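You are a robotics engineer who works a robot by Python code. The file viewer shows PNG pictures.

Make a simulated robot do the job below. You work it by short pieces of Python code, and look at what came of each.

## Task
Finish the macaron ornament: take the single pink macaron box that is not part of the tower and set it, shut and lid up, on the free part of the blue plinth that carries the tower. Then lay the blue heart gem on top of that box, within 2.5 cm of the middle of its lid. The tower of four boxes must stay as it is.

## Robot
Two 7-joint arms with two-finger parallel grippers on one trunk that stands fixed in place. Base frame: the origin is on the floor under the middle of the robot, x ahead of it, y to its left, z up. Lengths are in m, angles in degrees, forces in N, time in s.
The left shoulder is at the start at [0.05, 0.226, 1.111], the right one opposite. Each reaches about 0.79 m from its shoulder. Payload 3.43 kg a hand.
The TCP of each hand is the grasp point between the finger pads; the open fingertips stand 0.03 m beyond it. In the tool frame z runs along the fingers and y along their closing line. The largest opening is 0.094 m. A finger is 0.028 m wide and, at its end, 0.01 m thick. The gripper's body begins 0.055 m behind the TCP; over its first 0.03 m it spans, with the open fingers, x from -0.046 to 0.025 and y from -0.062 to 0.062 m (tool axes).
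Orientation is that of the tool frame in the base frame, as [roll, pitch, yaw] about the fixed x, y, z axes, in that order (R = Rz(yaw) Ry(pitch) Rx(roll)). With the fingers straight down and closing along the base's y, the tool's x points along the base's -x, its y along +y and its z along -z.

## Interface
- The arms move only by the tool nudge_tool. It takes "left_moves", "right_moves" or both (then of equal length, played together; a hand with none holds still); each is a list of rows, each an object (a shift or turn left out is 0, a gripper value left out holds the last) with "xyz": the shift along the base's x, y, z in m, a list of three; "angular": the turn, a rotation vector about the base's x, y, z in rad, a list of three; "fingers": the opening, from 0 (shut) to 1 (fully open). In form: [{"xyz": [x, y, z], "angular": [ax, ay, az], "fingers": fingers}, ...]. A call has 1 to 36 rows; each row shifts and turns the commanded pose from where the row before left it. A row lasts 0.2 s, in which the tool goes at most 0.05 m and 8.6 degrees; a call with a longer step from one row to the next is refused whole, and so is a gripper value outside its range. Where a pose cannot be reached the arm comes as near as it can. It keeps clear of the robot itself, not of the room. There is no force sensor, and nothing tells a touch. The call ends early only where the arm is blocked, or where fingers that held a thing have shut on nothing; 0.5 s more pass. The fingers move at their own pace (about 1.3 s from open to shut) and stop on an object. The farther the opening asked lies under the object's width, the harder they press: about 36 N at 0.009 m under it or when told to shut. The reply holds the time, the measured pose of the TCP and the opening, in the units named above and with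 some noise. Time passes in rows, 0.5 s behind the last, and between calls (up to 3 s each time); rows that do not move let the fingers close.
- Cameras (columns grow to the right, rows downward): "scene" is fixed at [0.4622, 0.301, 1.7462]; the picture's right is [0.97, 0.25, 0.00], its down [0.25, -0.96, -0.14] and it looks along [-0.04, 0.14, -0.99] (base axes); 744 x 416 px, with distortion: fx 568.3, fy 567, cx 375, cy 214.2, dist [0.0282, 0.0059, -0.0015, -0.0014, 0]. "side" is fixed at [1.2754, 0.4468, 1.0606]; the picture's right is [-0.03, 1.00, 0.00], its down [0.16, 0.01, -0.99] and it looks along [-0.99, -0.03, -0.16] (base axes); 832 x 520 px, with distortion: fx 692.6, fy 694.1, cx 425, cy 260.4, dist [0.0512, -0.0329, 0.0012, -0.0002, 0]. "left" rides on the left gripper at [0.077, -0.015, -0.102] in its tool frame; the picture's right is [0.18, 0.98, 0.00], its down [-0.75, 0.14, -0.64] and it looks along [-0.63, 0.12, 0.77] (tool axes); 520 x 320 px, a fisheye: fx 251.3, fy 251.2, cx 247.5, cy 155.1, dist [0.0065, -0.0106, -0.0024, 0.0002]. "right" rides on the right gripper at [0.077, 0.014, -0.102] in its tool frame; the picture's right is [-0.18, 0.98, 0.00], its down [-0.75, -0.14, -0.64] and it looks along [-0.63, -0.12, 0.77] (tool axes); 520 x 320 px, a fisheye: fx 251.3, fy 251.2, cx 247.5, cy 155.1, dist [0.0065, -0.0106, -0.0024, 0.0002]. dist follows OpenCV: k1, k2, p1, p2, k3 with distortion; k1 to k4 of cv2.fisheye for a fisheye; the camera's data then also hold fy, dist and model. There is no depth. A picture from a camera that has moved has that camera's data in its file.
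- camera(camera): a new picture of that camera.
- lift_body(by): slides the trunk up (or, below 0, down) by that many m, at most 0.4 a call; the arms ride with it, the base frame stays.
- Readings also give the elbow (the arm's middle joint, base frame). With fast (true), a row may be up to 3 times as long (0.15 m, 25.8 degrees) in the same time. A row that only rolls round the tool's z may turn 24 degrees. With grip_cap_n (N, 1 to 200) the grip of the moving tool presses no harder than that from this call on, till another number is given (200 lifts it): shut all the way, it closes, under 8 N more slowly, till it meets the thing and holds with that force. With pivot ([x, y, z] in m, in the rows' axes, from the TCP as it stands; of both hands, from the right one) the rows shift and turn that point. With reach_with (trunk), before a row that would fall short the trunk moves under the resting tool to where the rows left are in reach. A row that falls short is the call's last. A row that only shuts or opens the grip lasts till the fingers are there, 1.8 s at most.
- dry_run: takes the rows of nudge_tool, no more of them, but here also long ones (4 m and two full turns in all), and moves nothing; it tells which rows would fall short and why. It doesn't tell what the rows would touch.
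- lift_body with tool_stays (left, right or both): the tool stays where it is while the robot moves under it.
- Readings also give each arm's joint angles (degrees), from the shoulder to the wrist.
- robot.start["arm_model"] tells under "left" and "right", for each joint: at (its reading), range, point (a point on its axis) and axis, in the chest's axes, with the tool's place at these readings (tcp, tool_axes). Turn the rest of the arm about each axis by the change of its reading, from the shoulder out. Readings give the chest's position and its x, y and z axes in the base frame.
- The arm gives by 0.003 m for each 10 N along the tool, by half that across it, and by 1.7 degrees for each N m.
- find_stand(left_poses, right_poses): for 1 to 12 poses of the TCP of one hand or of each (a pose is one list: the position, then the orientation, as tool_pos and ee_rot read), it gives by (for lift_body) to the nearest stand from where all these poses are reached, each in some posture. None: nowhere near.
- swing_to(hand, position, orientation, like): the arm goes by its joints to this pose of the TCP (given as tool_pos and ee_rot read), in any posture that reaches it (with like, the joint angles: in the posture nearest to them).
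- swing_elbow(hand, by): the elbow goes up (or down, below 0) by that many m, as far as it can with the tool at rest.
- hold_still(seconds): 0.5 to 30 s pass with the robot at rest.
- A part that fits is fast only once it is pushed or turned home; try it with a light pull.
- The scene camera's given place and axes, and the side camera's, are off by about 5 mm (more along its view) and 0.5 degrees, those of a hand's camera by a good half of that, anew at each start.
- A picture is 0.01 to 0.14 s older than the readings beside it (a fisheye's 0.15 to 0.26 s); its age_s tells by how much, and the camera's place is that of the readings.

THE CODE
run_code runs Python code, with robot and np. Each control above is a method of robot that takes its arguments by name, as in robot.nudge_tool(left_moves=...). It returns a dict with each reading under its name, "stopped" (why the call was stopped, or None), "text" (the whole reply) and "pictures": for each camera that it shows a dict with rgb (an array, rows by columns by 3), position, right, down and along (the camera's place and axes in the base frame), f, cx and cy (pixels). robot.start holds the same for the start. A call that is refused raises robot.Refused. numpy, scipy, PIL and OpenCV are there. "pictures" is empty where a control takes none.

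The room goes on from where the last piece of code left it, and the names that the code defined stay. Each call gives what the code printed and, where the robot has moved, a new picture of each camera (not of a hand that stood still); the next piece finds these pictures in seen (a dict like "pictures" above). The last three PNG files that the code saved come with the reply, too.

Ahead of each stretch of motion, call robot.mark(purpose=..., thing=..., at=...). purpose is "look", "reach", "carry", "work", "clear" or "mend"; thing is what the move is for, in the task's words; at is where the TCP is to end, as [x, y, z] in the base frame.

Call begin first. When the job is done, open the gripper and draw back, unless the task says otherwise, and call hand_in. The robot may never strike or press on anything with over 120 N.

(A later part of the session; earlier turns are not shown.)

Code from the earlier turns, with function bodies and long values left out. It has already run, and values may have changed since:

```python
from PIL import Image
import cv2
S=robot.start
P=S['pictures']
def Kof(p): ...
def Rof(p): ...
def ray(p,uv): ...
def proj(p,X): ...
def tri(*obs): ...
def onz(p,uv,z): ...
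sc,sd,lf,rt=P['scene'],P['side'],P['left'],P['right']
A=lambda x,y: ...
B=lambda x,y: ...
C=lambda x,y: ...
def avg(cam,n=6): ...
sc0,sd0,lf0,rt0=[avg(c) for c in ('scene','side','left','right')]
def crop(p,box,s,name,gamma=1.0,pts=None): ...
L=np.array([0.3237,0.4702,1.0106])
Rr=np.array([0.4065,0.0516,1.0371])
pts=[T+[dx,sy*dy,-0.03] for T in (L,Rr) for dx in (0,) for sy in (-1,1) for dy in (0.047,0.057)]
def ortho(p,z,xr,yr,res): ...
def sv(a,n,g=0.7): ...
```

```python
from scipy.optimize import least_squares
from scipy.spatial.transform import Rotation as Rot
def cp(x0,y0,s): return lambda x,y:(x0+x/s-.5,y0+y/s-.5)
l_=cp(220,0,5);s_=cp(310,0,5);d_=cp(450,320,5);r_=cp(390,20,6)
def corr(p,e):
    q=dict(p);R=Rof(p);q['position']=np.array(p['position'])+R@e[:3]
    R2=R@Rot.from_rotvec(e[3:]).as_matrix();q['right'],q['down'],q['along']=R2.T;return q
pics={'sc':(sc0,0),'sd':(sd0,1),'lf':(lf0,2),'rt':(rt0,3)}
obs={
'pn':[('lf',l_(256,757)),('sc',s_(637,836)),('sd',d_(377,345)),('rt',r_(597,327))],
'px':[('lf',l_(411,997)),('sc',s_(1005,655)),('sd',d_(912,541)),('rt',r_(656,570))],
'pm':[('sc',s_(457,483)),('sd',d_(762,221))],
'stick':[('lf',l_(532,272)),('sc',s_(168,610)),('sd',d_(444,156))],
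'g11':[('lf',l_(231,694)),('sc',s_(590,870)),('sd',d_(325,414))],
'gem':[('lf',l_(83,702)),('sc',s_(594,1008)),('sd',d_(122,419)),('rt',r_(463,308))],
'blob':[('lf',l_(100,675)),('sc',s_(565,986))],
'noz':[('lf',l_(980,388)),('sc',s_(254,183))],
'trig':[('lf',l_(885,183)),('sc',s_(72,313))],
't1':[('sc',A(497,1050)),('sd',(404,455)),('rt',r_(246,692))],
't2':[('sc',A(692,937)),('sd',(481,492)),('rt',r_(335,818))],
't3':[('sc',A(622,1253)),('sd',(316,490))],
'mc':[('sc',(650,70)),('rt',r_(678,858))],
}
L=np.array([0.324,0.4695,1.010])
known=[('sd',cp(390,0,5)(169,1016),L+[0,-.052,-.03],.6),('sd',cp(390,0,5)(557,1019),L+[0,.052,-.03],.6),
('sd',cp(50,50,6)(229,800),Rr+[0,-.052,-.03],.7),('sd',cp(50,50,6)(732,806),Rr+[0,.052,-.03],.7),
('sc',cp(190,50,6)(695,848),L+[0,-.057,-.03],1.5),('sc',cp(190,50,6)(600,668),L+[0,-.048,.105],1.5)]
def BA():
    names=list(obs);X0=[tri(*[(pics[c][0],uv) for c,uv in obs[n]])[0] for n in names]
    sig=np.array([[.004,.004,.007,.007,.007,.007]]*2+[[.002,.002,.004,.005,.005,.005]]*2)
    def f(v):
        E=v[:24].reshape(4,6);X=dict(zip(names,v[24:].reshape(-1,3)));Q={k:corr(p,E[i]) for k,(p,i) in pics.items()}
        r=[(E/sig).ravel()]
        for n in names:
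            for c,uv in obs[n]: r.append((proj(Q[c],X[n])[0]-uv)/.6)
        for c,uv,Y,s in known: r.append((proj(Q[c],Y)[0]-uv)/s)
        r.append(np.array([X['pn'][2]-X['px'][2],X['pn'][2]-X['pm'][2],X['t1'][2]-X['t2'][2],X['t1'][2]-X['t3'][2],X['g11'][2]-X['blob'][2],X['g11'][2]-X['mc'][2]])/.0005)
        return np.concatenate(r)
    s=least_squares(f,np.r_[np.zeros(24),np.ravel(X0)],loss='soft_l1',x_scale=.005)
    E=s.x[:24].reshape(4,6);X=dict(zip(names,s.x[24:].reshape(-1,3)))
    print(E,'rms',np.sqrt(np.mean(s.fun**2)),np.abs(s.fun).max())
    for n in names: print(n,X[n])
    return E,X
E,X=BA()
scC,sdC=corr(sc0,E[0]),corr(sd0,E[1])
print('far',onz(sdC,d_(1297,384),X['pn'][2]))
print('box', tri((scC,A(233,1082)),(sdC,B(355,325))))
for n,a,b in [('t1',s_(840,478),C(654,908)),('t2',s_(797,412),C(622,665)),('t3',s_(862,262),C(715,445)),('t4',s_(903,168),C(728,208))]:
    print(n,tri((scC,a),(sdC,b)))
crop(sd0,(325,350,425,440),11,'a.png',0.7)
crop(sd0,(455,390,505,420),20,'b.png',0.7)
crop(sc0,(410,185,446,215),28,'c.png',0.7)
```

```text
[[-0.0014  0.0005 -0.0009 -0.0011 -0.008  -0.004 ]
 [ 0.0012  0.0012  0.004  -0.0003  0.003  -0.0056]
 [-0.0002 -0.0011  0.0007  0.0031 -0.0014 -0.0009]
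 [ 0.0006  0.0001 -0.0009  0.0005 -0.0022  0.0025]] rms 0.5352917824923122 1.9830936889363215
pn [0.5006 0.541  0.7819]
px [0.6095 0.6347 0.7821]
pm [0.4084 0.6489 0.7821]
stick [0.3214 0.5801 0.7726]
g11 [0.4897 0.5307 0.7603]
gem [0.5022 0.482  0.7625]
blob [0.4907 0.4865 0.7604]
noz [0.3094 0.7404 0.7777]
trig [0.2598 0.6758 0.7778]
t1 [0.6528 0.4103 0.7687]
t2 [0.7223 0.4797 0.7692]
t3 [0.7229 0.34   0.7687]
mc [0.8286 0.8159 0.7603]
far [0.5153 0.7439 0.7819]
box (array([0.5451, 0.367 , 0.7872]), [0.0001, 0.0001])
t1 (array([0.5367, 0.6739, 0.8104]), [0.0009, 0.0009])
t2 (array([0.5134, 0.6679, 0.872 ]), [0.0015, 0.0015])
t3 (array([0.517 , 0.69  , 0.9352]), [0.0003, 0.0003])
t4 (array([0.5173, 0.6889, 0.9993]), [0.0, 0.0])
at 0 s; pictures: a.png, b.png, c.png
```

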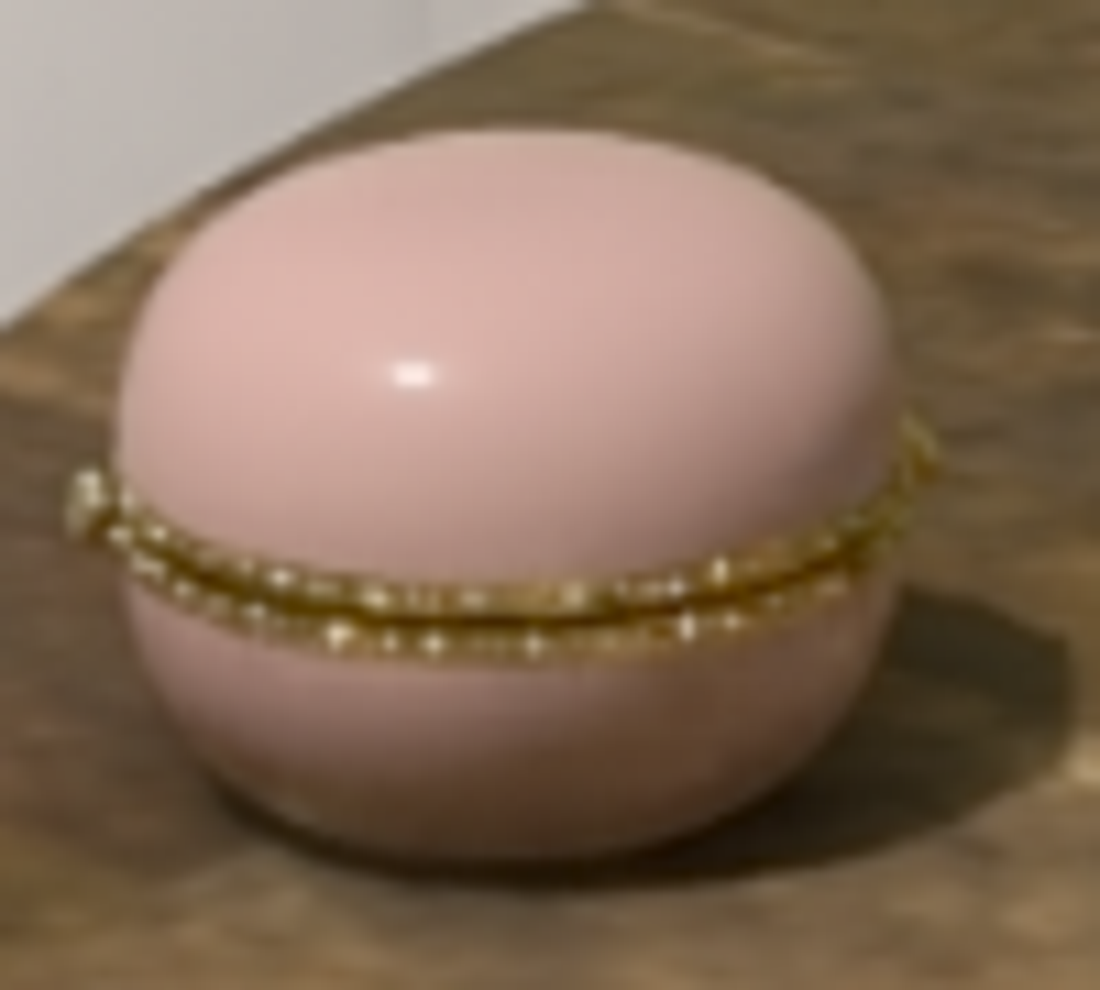

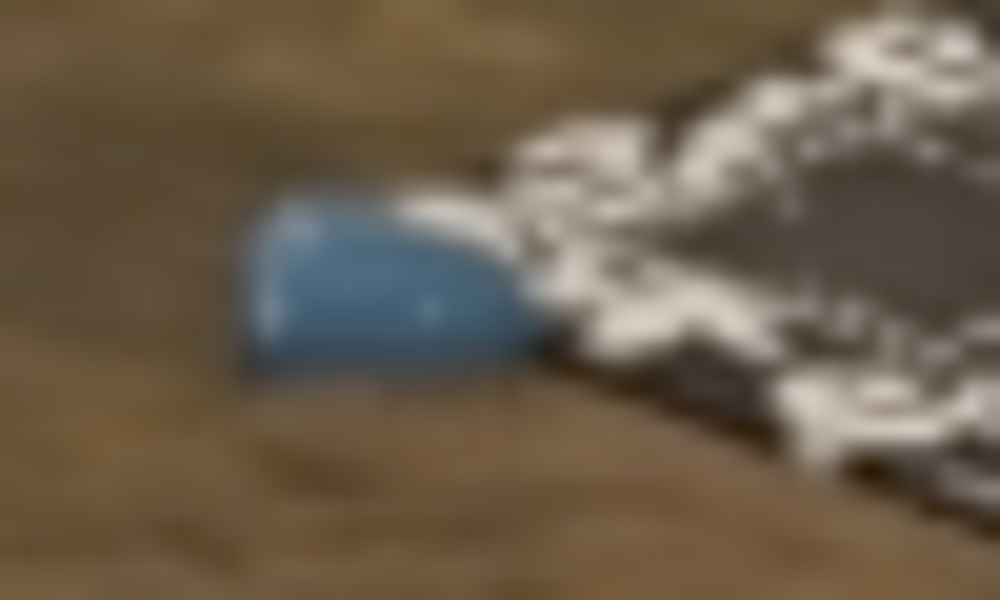

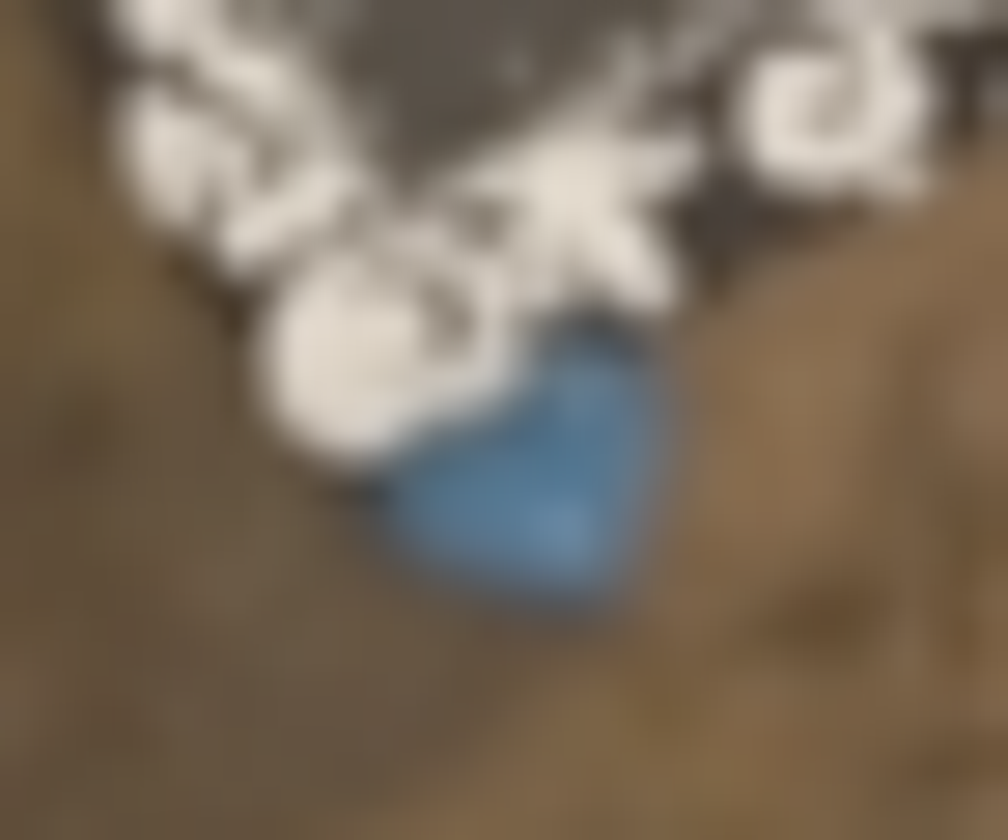

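```python
b_=cp(325,350,11)
print('clasp',tri((scC,cp(400,180,9)(340,1025)),(sdC,b_(88,500))))
print('hinge',tri((scC,cp(400,180,9)(345,590)),(sdC,b_(920,452))))
def shape(c,R=.0395,h=.030,n=3.):
    out=[]
    for t in np.linspace(-np.pi/2,np.pi/2,13):
        r=R*abs(np.cos(t))**(2/n); z=h*np.sign(t)*abs(np.sin(t))**(2/n)
        out+=[np.array(c)+[r*np.cos(a),r*np.sin(a),z] for a in np.linspace(0,2*np.pi,40,endpoint=False)]
    return np.array(out)
box=np.array([0.5451,0.367,0.7885])
crop(sdC,(325,350,425,440),9,'a.png',0.7,shape(box))
crop(scC,(405,235,475,305),12,'b.png',0.7,shape(box))
crop(corr(rt0,E[3]),(400,65,470,135),12,'c.png',0.7,shape(box))
R0=np.diag([-1.,1,-1])
def ori(th,tilt):
    # th: turn about z; tilt: fingertips lean toward azimuth th
    return Rot.from_euler('z',th,degrees=True)*Rot.from_euler('y',-tilt,degrees=True)*Rot.from_matrix(R0)
def pose(r): return np.array(r['left_tool_pos']),Rot.from_euler('xyz',r['left_ee_rot'],degrees=True)
def mkrows(ps,Rs,fs=None):
    rows=[]
    for i in range(1,len(ps)):
        d={'xyz':[float(x) for x in ps[i]-ps[i-1]],'angular':[float(x) for x in (Rs[i]*Rs[i-1].inv()).as_rotvec()]}
        if fs is not None and fs[i] is not None: d['fingers']=float(fs[i])
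        rows.append(d)
    return rows
def ease(n):
    w=np.minimum(1,np.minimum(np.arange(n)+.7,n-np.arange(n)-.3)/2.5); return np.r_[0,np.cumsum(w)/w.sum()]
def bez(cs,s):
    from math import comb
    cs=np.array(cs,float);k=len(cs)-1;t=np.linspace(0,1,400)
    Q=sum(comb(k,i)*((1-t)**(k-i)*t**i)[:,None]*cs[i] for i in range(k+1))
    l=np.r_[0,np.cumsum(np.linalg.norm(np.diff(Q,axis=0),axis=1))]+t*1e-9;l/=l[-1]
    return np.array([np.interp(s,l,Q[:,j]) for j in range(3)]).T
def path(cs,Ra,Rb,n,f=None):
    s=ease(n);ps=bez(cs,s);rv=(Rb*Ra.inv()).as_rotvec();Rs=[Rot.from_rotvec(rv*x)*Ra for x in s]
    fs=None if f is None else f[0]+(f[1]-f[0])*s
    return mkrows(ps,Rs,fs)
Rg=ori(80,27);zt=Rg.as_matrix()[:,2];print(Rg.as_matrix())
G=box-0.008*zt; pre=G-0.07*zt
p0,Ra=pose(S)
rows=path([p0,(p0+pre)/2+[0,-.02,.04],pre],Ra,Rg,13)
pn=X['pn'];u=(X['px']-pn);u/=np.linalg.norm(u);v=X['pm']-pn;v/=np.linalg.norm(v)
spot=pn+.035*u+.036*v;print(spot,G,pre)
PL=np.r_[spot[:2],spot[2]+.0305]-0.008*zt
r=robot.dry_run(left_moves=rows+[{'xyz':list(G-pre)},{'xyz':[0,0,.04]},{'xyz':list(PL-G-[0,0,.04])}]);print(r['text'])
```

```text
clasp (array([0.5537, 0.3277, 0.7894]), [0.0013, 0.0013])
hinge (array([0.535 , 0.4078, 0.7887]), [0.0001, 0.0001])
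[[-0.1547 -0.9848  0.0788]
 [-0.8775  0.1736  0.4471]
 [-0.454  -0.     -0.891 ]]
[0.5038 0.5912 0.782 ] [0.5445 0.3634 0.7956] [0.539  0.3321 0.858 ]
every row is in reach
at 0 s; pictures: scene, side, a.png, b.png, c.png
```

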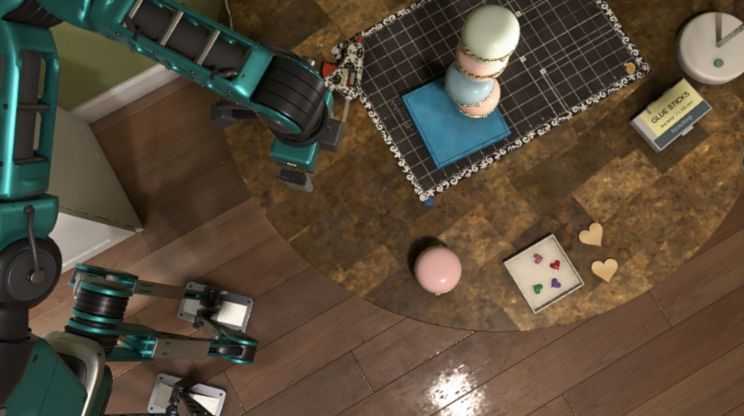

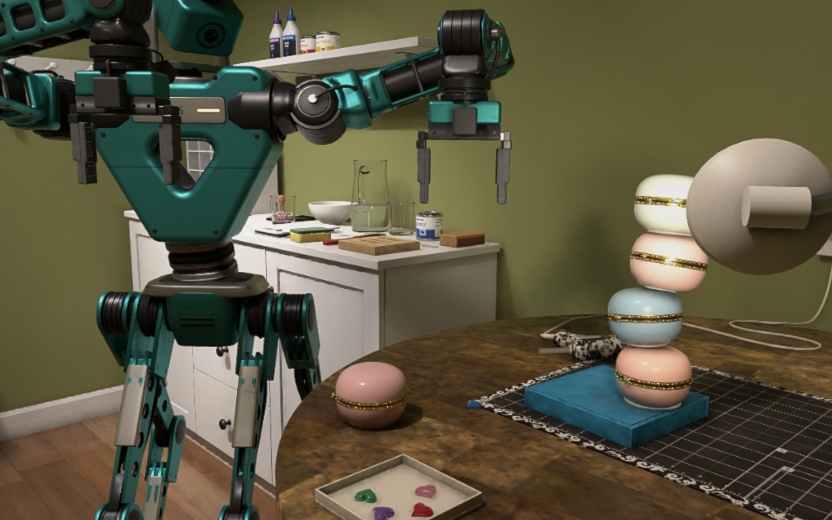

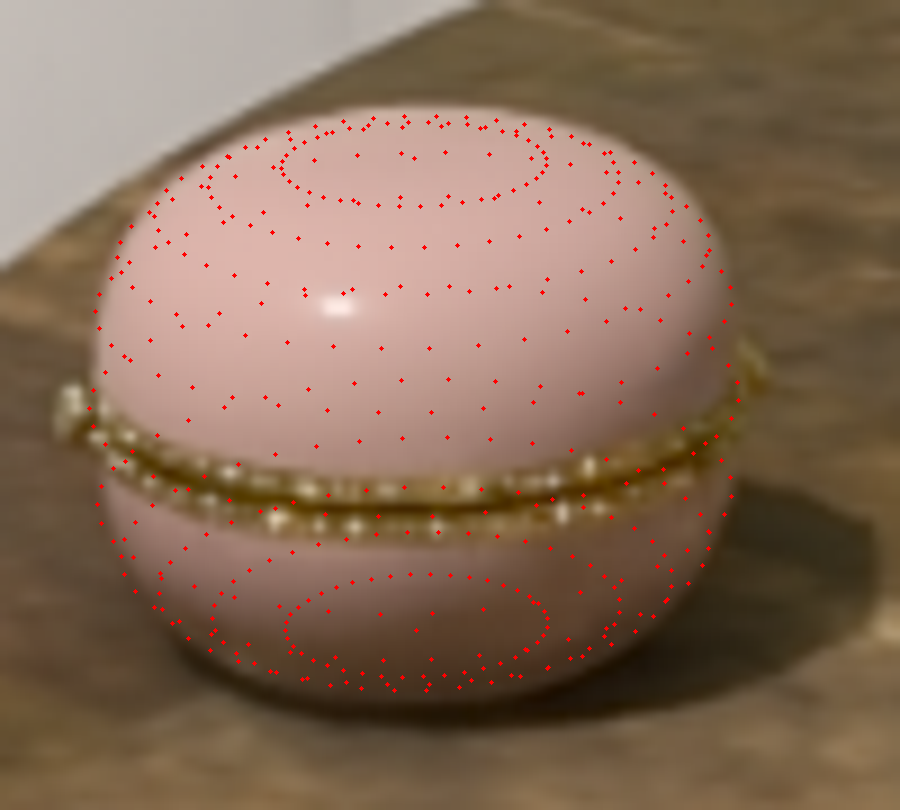

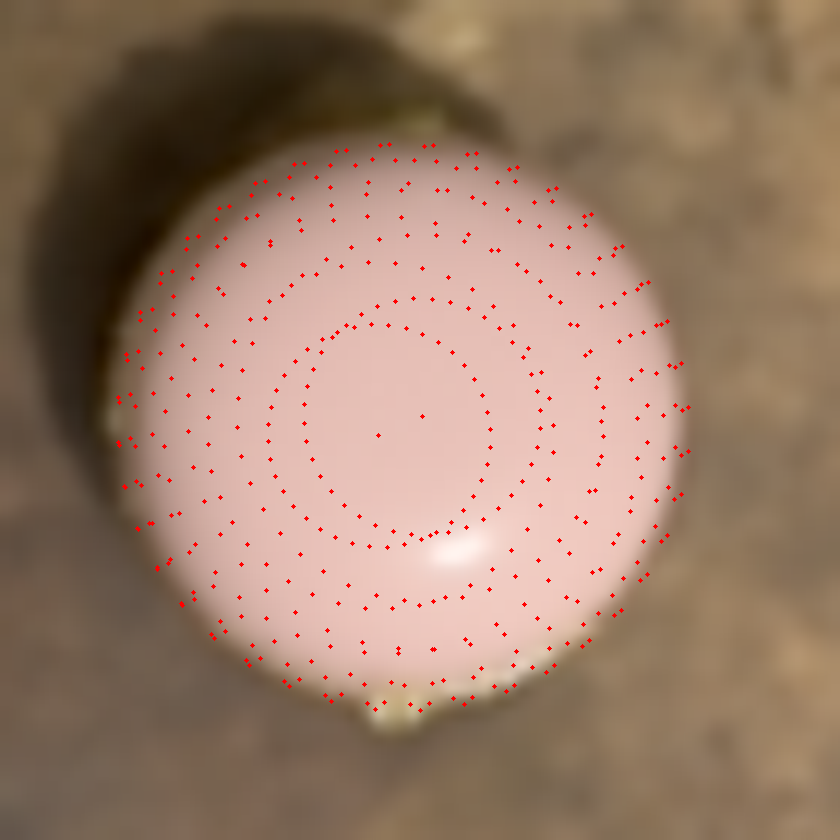

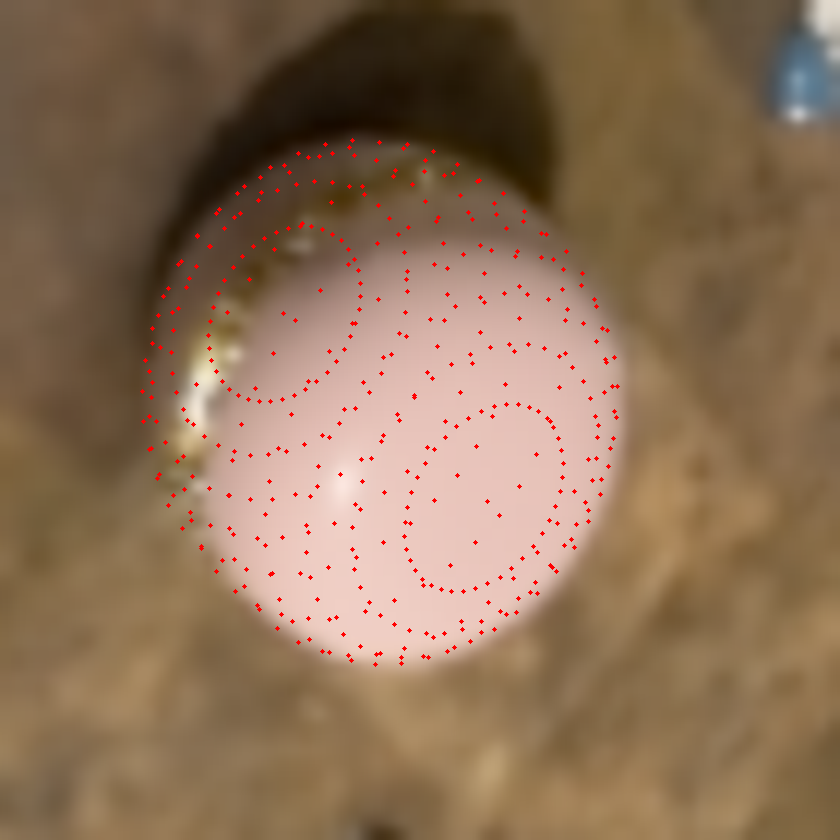

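```python
box=np.array([0.5448,0.3673,0.7875])
G=box-0.009*zt; pre=G-0.07*zt
robot.mark(purpose='reach',thing='single pink macaron box',at=[float(x) for x in G])
rows=path([p0,(p0+pre)/2+[0.03,-.04,.04],pre],Ra,Rg,14)
r=robot.nudge_tool(left_moves=rows);print(r['text'])
cmd=pre.copy()
lf1=avg('left',4);sd1=avg('side',4);sc1=avg('scene',4);r1=r
crop(corr(lf1,E[2]),(60,0,460,260),3,'a.png',0.7,shape(box+[0,0,.001],h=.0315))
```

```text
t: 5.4
left_tool_pos: [0.5386, 0.3333, 0.8575]
left_ee_rot: [180.0, 27.3, -100.2]
left_opening: 0.0939
left_joint angles: [83.3, 42.1, -95.4, 80.6, 63.1, -93.1, 120.4]
left_elbow: [0.2865, 0.4126, 1.0789]
right_tool_pos: [0.4064, 0.0509, 1.0369]
right_ee_rot: [179.9, 0.0, 179.9]
right_opening: 0.0938
right_joint angles: [97.9, 4.4, -77.9, 85.5, -82.9, 103.2, -97.2]
right_elbow: [0.3521, -0.2272, 1.1586]
left joints allow a turn about the tool's z of: [290.0, -50.0]
trunk travel left (down, up): [-0.138, 0.128]
chest position: [0.0001, 0.0001, 1.1115]
chest axes: [[1.0, 0.0, 0.0], [0.0, 1.0, -0.0001], [0.0, 0.0001, 1.0]]
at 6 s; pictures: scene, left, side, a.png
```

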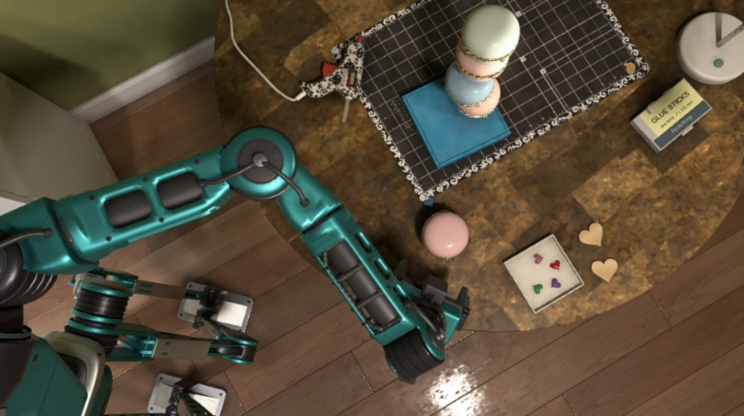

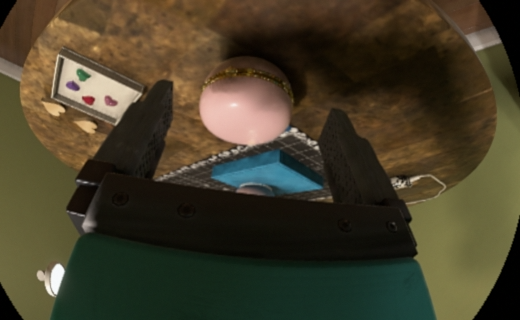

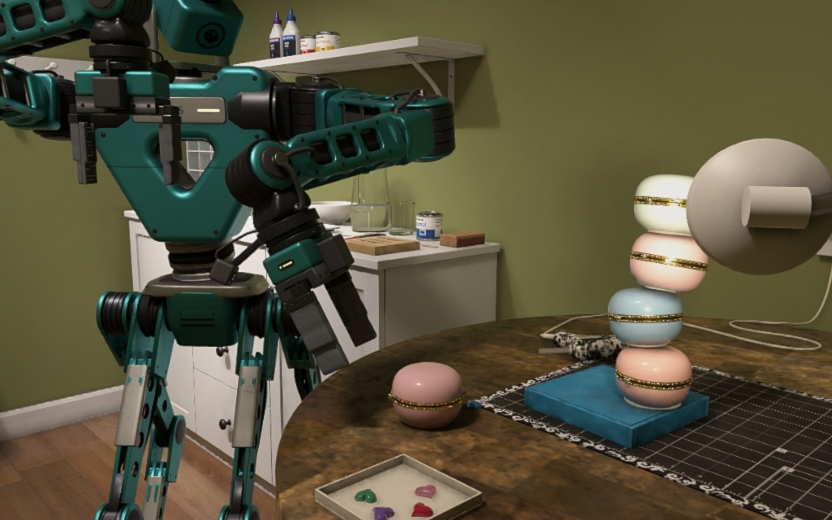

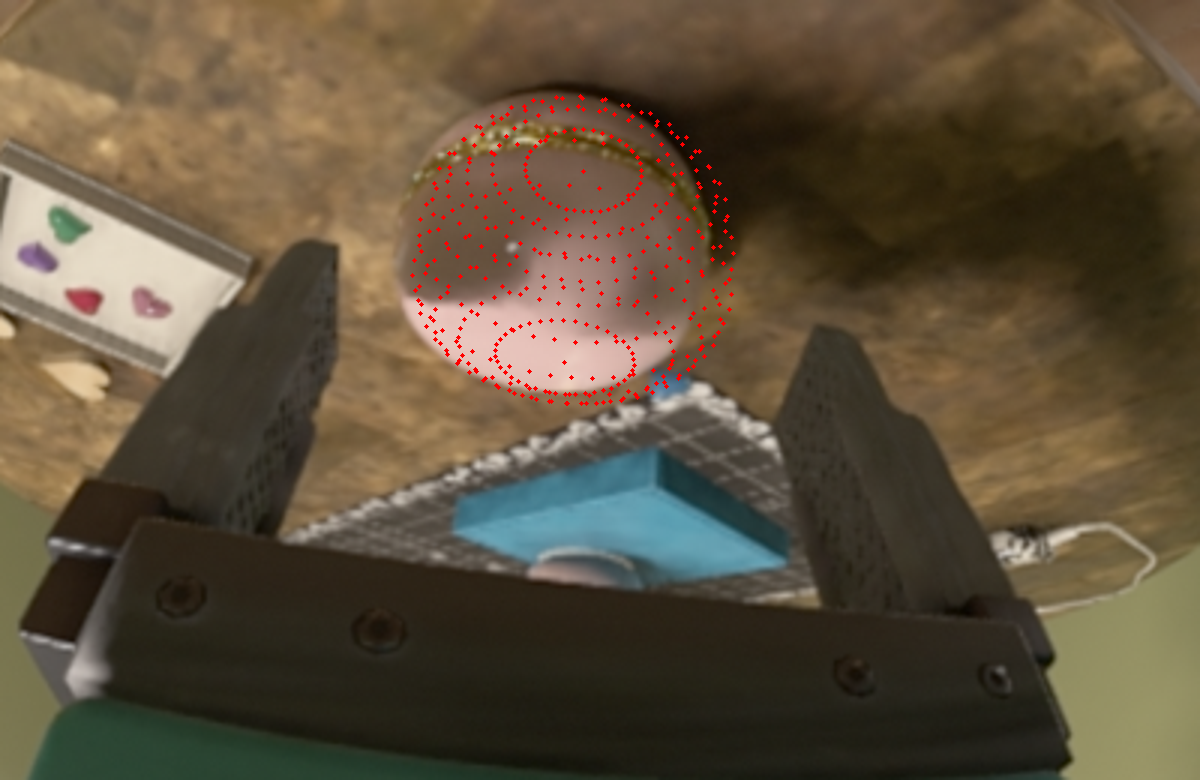

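```python
lf2=avg('left',6);sd2=avg('side',6);sc2=avg('scene',6)
print(lf2['position'],lf1['position'])
a=np.vstack([sd1['rgb'][250:450,250:560],seen['side']['rgb'][250:450,250:560],sd2['rgb'][250:450,250:560]]);sv(cv2.resize(a,None,fx=2,fy=2,interpolation=cv2.INTER_CUBIC),'a.png')
crop(sc2,(385,170,505,340),7,'b.png',0.7)
crop(lf2,(30,30,370,210),4,'c.png',0.7)
```

```text
[0.5345 0.219  0.9114] [0.5346 0.2192 0.9114]
at 6 s; pictures: a.png, b.png, c.png
```

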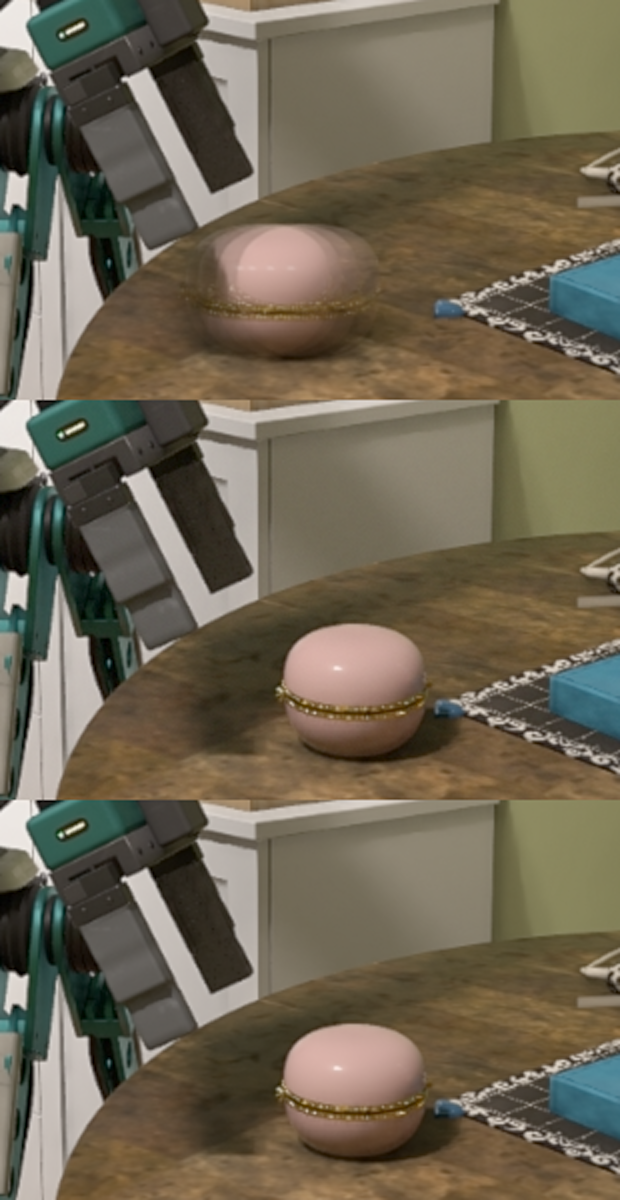

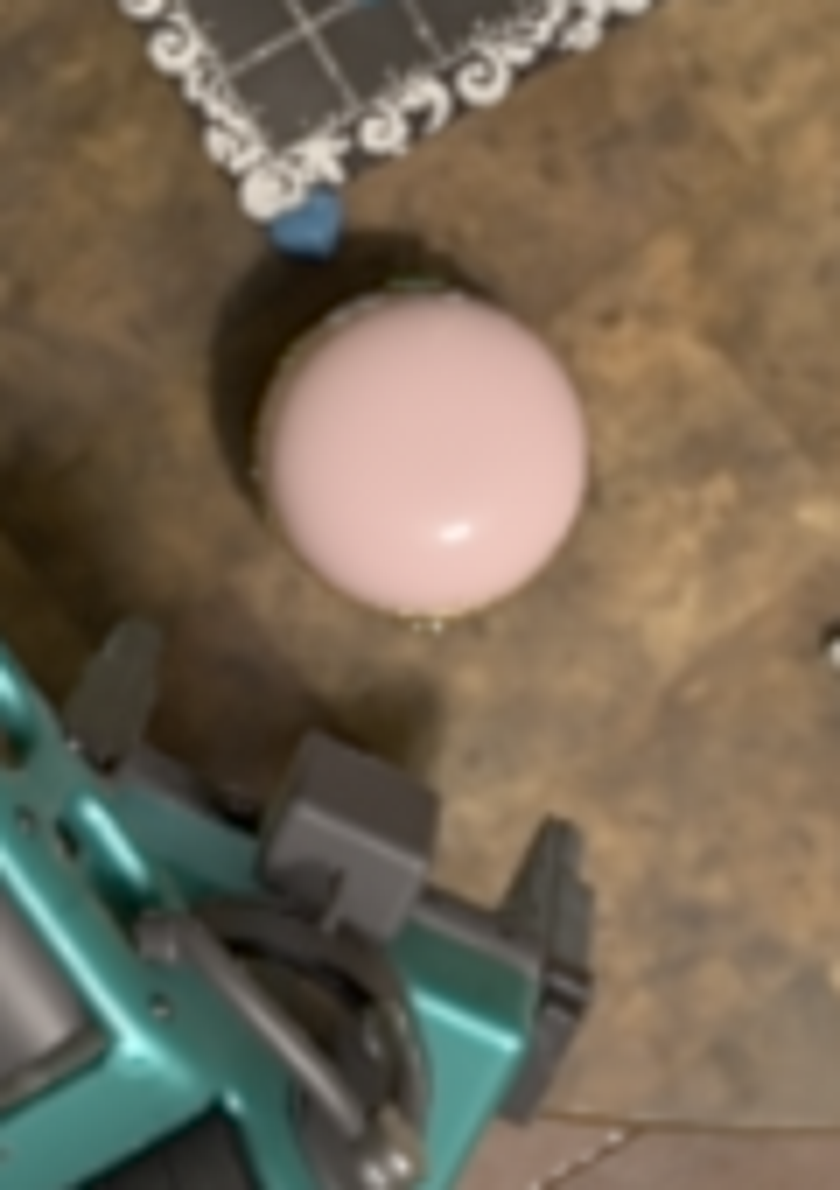

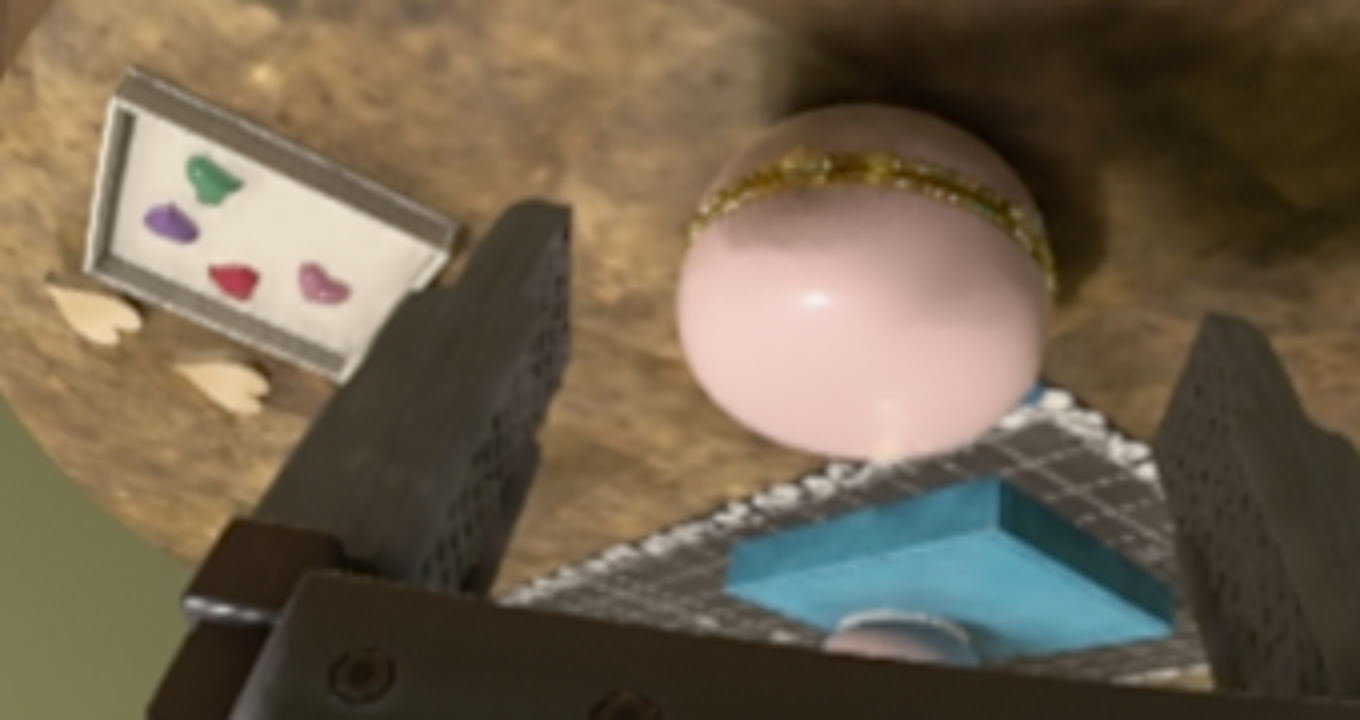

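```python
pics['lf2']=(lf2,2);m_=cp(30,30,4)
obs['pn'].append(('lf2',m_(1000,528)));obs['px'].append(('lf2',m_(727,585)));obs['pm'].append(('lf2',m_(1173,629)))
obs['t1'].append(('lf2',m_(446,251)));obs['t2'].append(('lf2',m_(340,381)));obs['t3'].append(('lf2',m_(114,97)))
obs['clasp2']=[('sc',cp(385,170,7)(428,625)),('sd',(250+280/2-.5,250+293/2-.5)),('lf2',m_(803,160))]
E,X=BA()
scC,sdC,lfC=corr(sc2,E[0]),corr(sd2,E[1]),corr(lf2,E[2])
bx,res=tri((scC,cp(385,170,7)(422,453)),(sdC,(250+354/2-.5,250+290/2-.5)),(lfC,m_(866,282)));print(bx,res)
def fingers(p,R,op):
    return np.array([p+R.apply([x,s*(op/2+y),z]) for x in(-.014,0,.014) for s in(-1,1) for y in (0,.01) for z in (.03,)])
pp,RR=pose(r1)
pts=np.vstack([shape(bx,h=.0315)[::2],fingers(pp,RR,.094)])
crop(lfC,(120,30,380,190),5,'a.png',0.6,pts)
crop(sdC,(290,280,490,440),6,'b.png',0.6,pts)
crop(scC,(385,190,505,320),8,'c.png',0.6,pts)
```

```text
[[-0.0029  0.0008 -0.0066 -0.0016 -0.0005 -0.0049]
 [ 0.0006  0.0017 -0.0007 -0.0004  0.0049 -0.0056]
 [ 0.0014  0.0033  0.0001 -0.0008 -0.0066  0.0016]
 [ 0.001   0.0019  0.0004 -0.0037 -0.0029  0.0072]] rms 3.594197017524804 39.91789511320003
pn [0.5069 0.542  0.7828]
px [0.6167 0.6352 0.783 ]
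pm [0.415  0.6501 0.7829]
stick [0.3268 0.5817 0.7731]
g11 [0.4963 0.5317 0.7614]
gem [0.5087 0.4829 0.7634]
blob [0.4972 0.4872 0.7614]
noz [0.3151 0.7415 0.7807]
trig [0.2654 0.6766 0.7812]
t1 [0.6598 0.4112 0.7703]
t2 [0.7303 0.4804 0.7713]
t3 [0.7303 0.3413 0.7704]
mc [0.8381 0.82   0.7614]
clasp2 [0.5614 0.3891 0.7868]
[0.5486 0.4269 0.7789] [0.004, 0.0089, 0.011]
at 6 s; pictures: a.png, b.png, c.png
```

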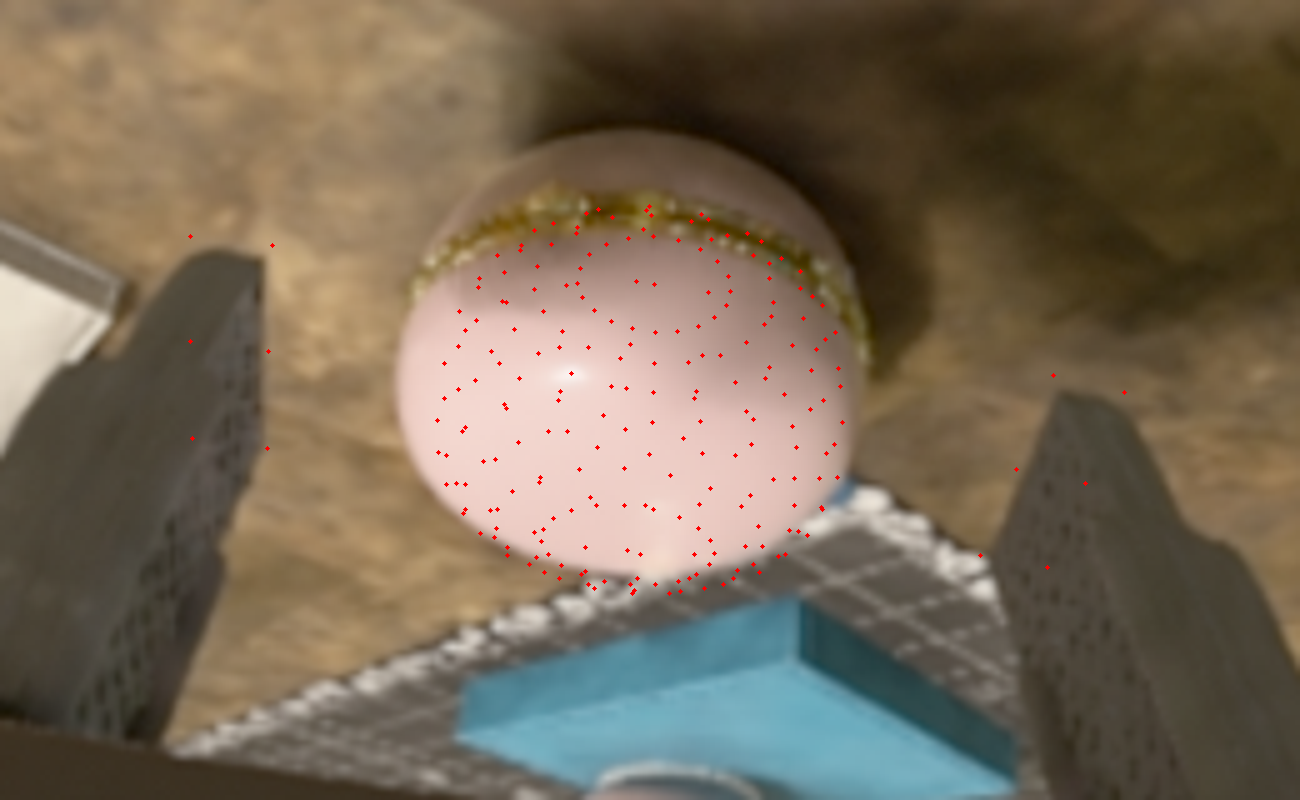

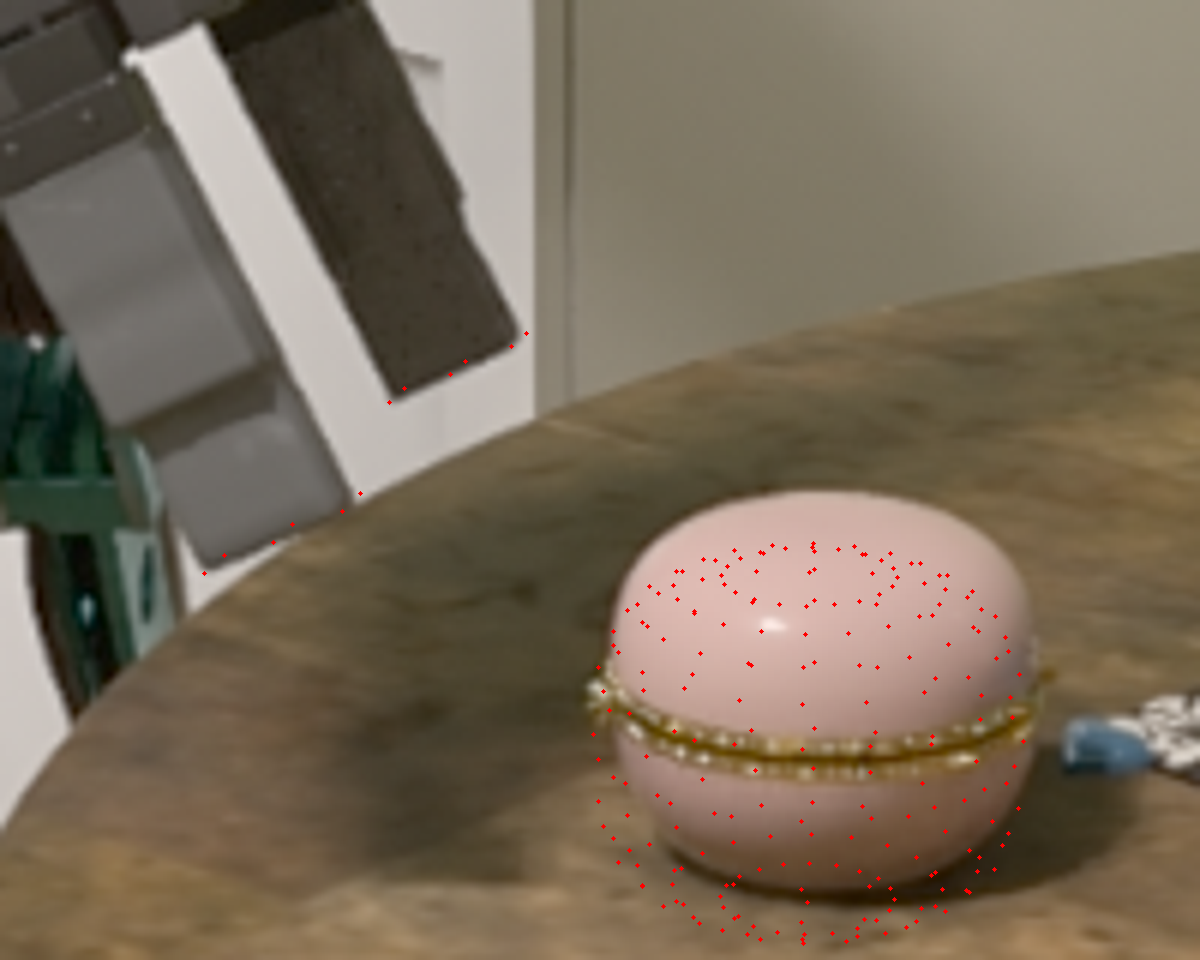

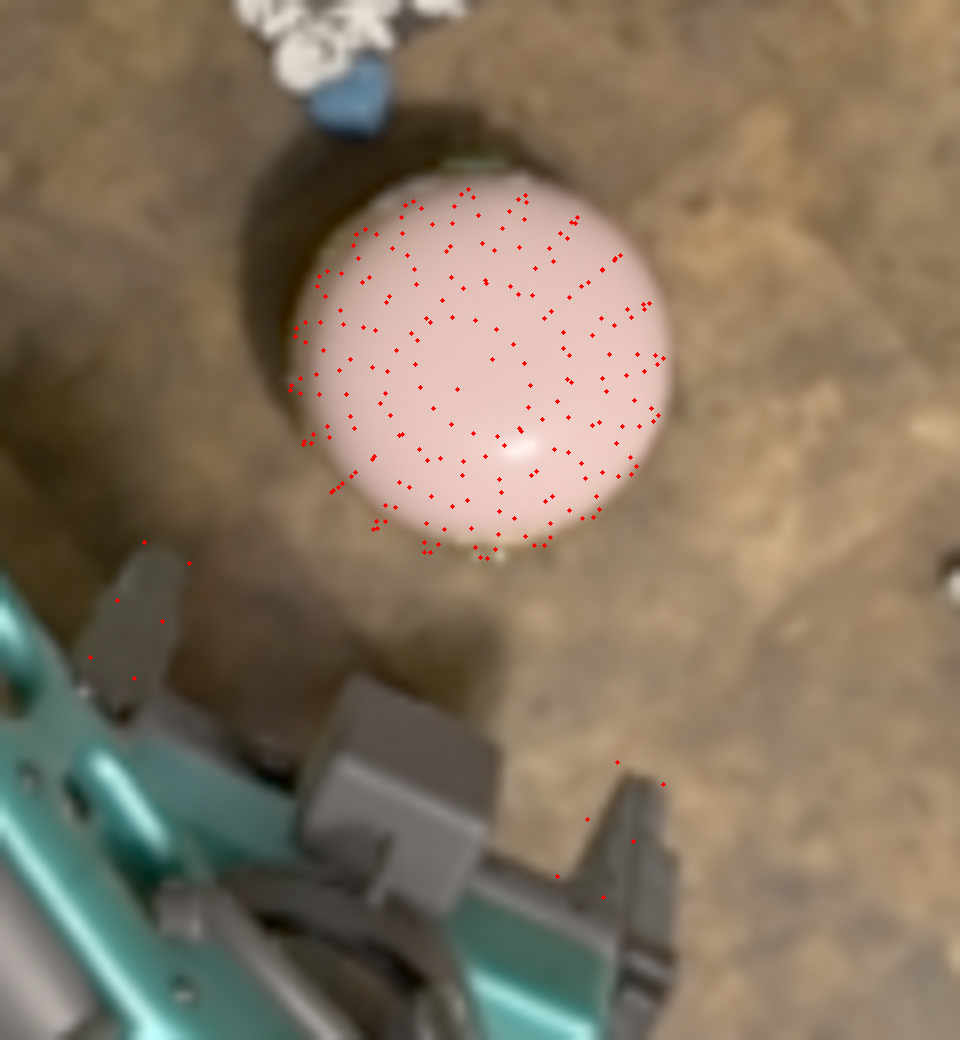

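```python
print([p['age_s'] for p in (lf2,sd2,sc2)])
r=robot.hold_still(seconds=0.5);print(r['text'][:200]);r1=r
lf3=avg('left',6);sd3=avg('side',6);sc3=avg('scene',6)
del obs['clasp2']
E,X=BA()
scC,sdC,lfC=corr(sc3,E[0]),corr(sd3,E[1]),corr(lf3,E[2])
bx,res=tri((scC,cp(385,170,7)(422,453)),(sdC,(250+354/2-.5,250+290/2-.5)));print(bx,res)
pp,RR=pose(r1)
pts=np.vstack([shape(bx,h=.0315)[::2],fingers(pp,RR,.094)])
crop(lfC,(120,30,380,190),5,'a.png',0.6,pts)
crop(sdC,(290,280,490,440),6,'b.png',0.6,pts)
crop(scC,(385,190,505,320),8,'c.png',0.6,pts)
```

```text
[0.184, 0.024, 0.042]
t: 6.1
left_tool_pos: [0.5384, 0.3332, 0.8575]
left_ee_rot: [180.0, 27.2, -100.3]
left_opening: 0.0939
left_joint angles: [83.3, 42.1, -95.4, 80.7, 63.1, -93.1, 120.4]
left_elbow: [0.2871, 0.4152, 1.0
[[-0.0035  0.0008 -0.0058 -0.0014 -0.0005 -0.0038]
 [ 0.0003  0.002  -0.0007 -0.0001  0.0053 -0.0052]
 [ 0.0002  0.0012  0.0003 -0.0042 -0.0032  0.0011]
 [ 0.0009  0.0015  0.0004 -0.0032 -0.0032  0.007 ]] rms 0.7617411851886776 3.1958680064285736
pn [0.5066 0.542  0.7822]
px [0.6163 0.6354 0.7825]
pm [0.4145 0.6502 0.7823]
stick [0.3262 0.5816 0.7727]
g11 [0.4957 0.5317 0.761 ]
gem [0.5081 0.4829 0.7631]
blob [0.4966 0.4872 0.7611]
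noz [0.3145 0.7424 0.7786]
trig [0.2646 0.6777 0.7782]
t1 [0.6595 0.4109 0.7698]
t2 [0.7298 0.4802 0.7707]
t3 [0.7294 0.341  0.7699]
mc [0.8377 0.8195 0.7611]
[0.5478 0.4295 0.7877] [0.0001, 0.0001]
at 6 s; pictures: scene, side, a.png, b.png, c.png
```

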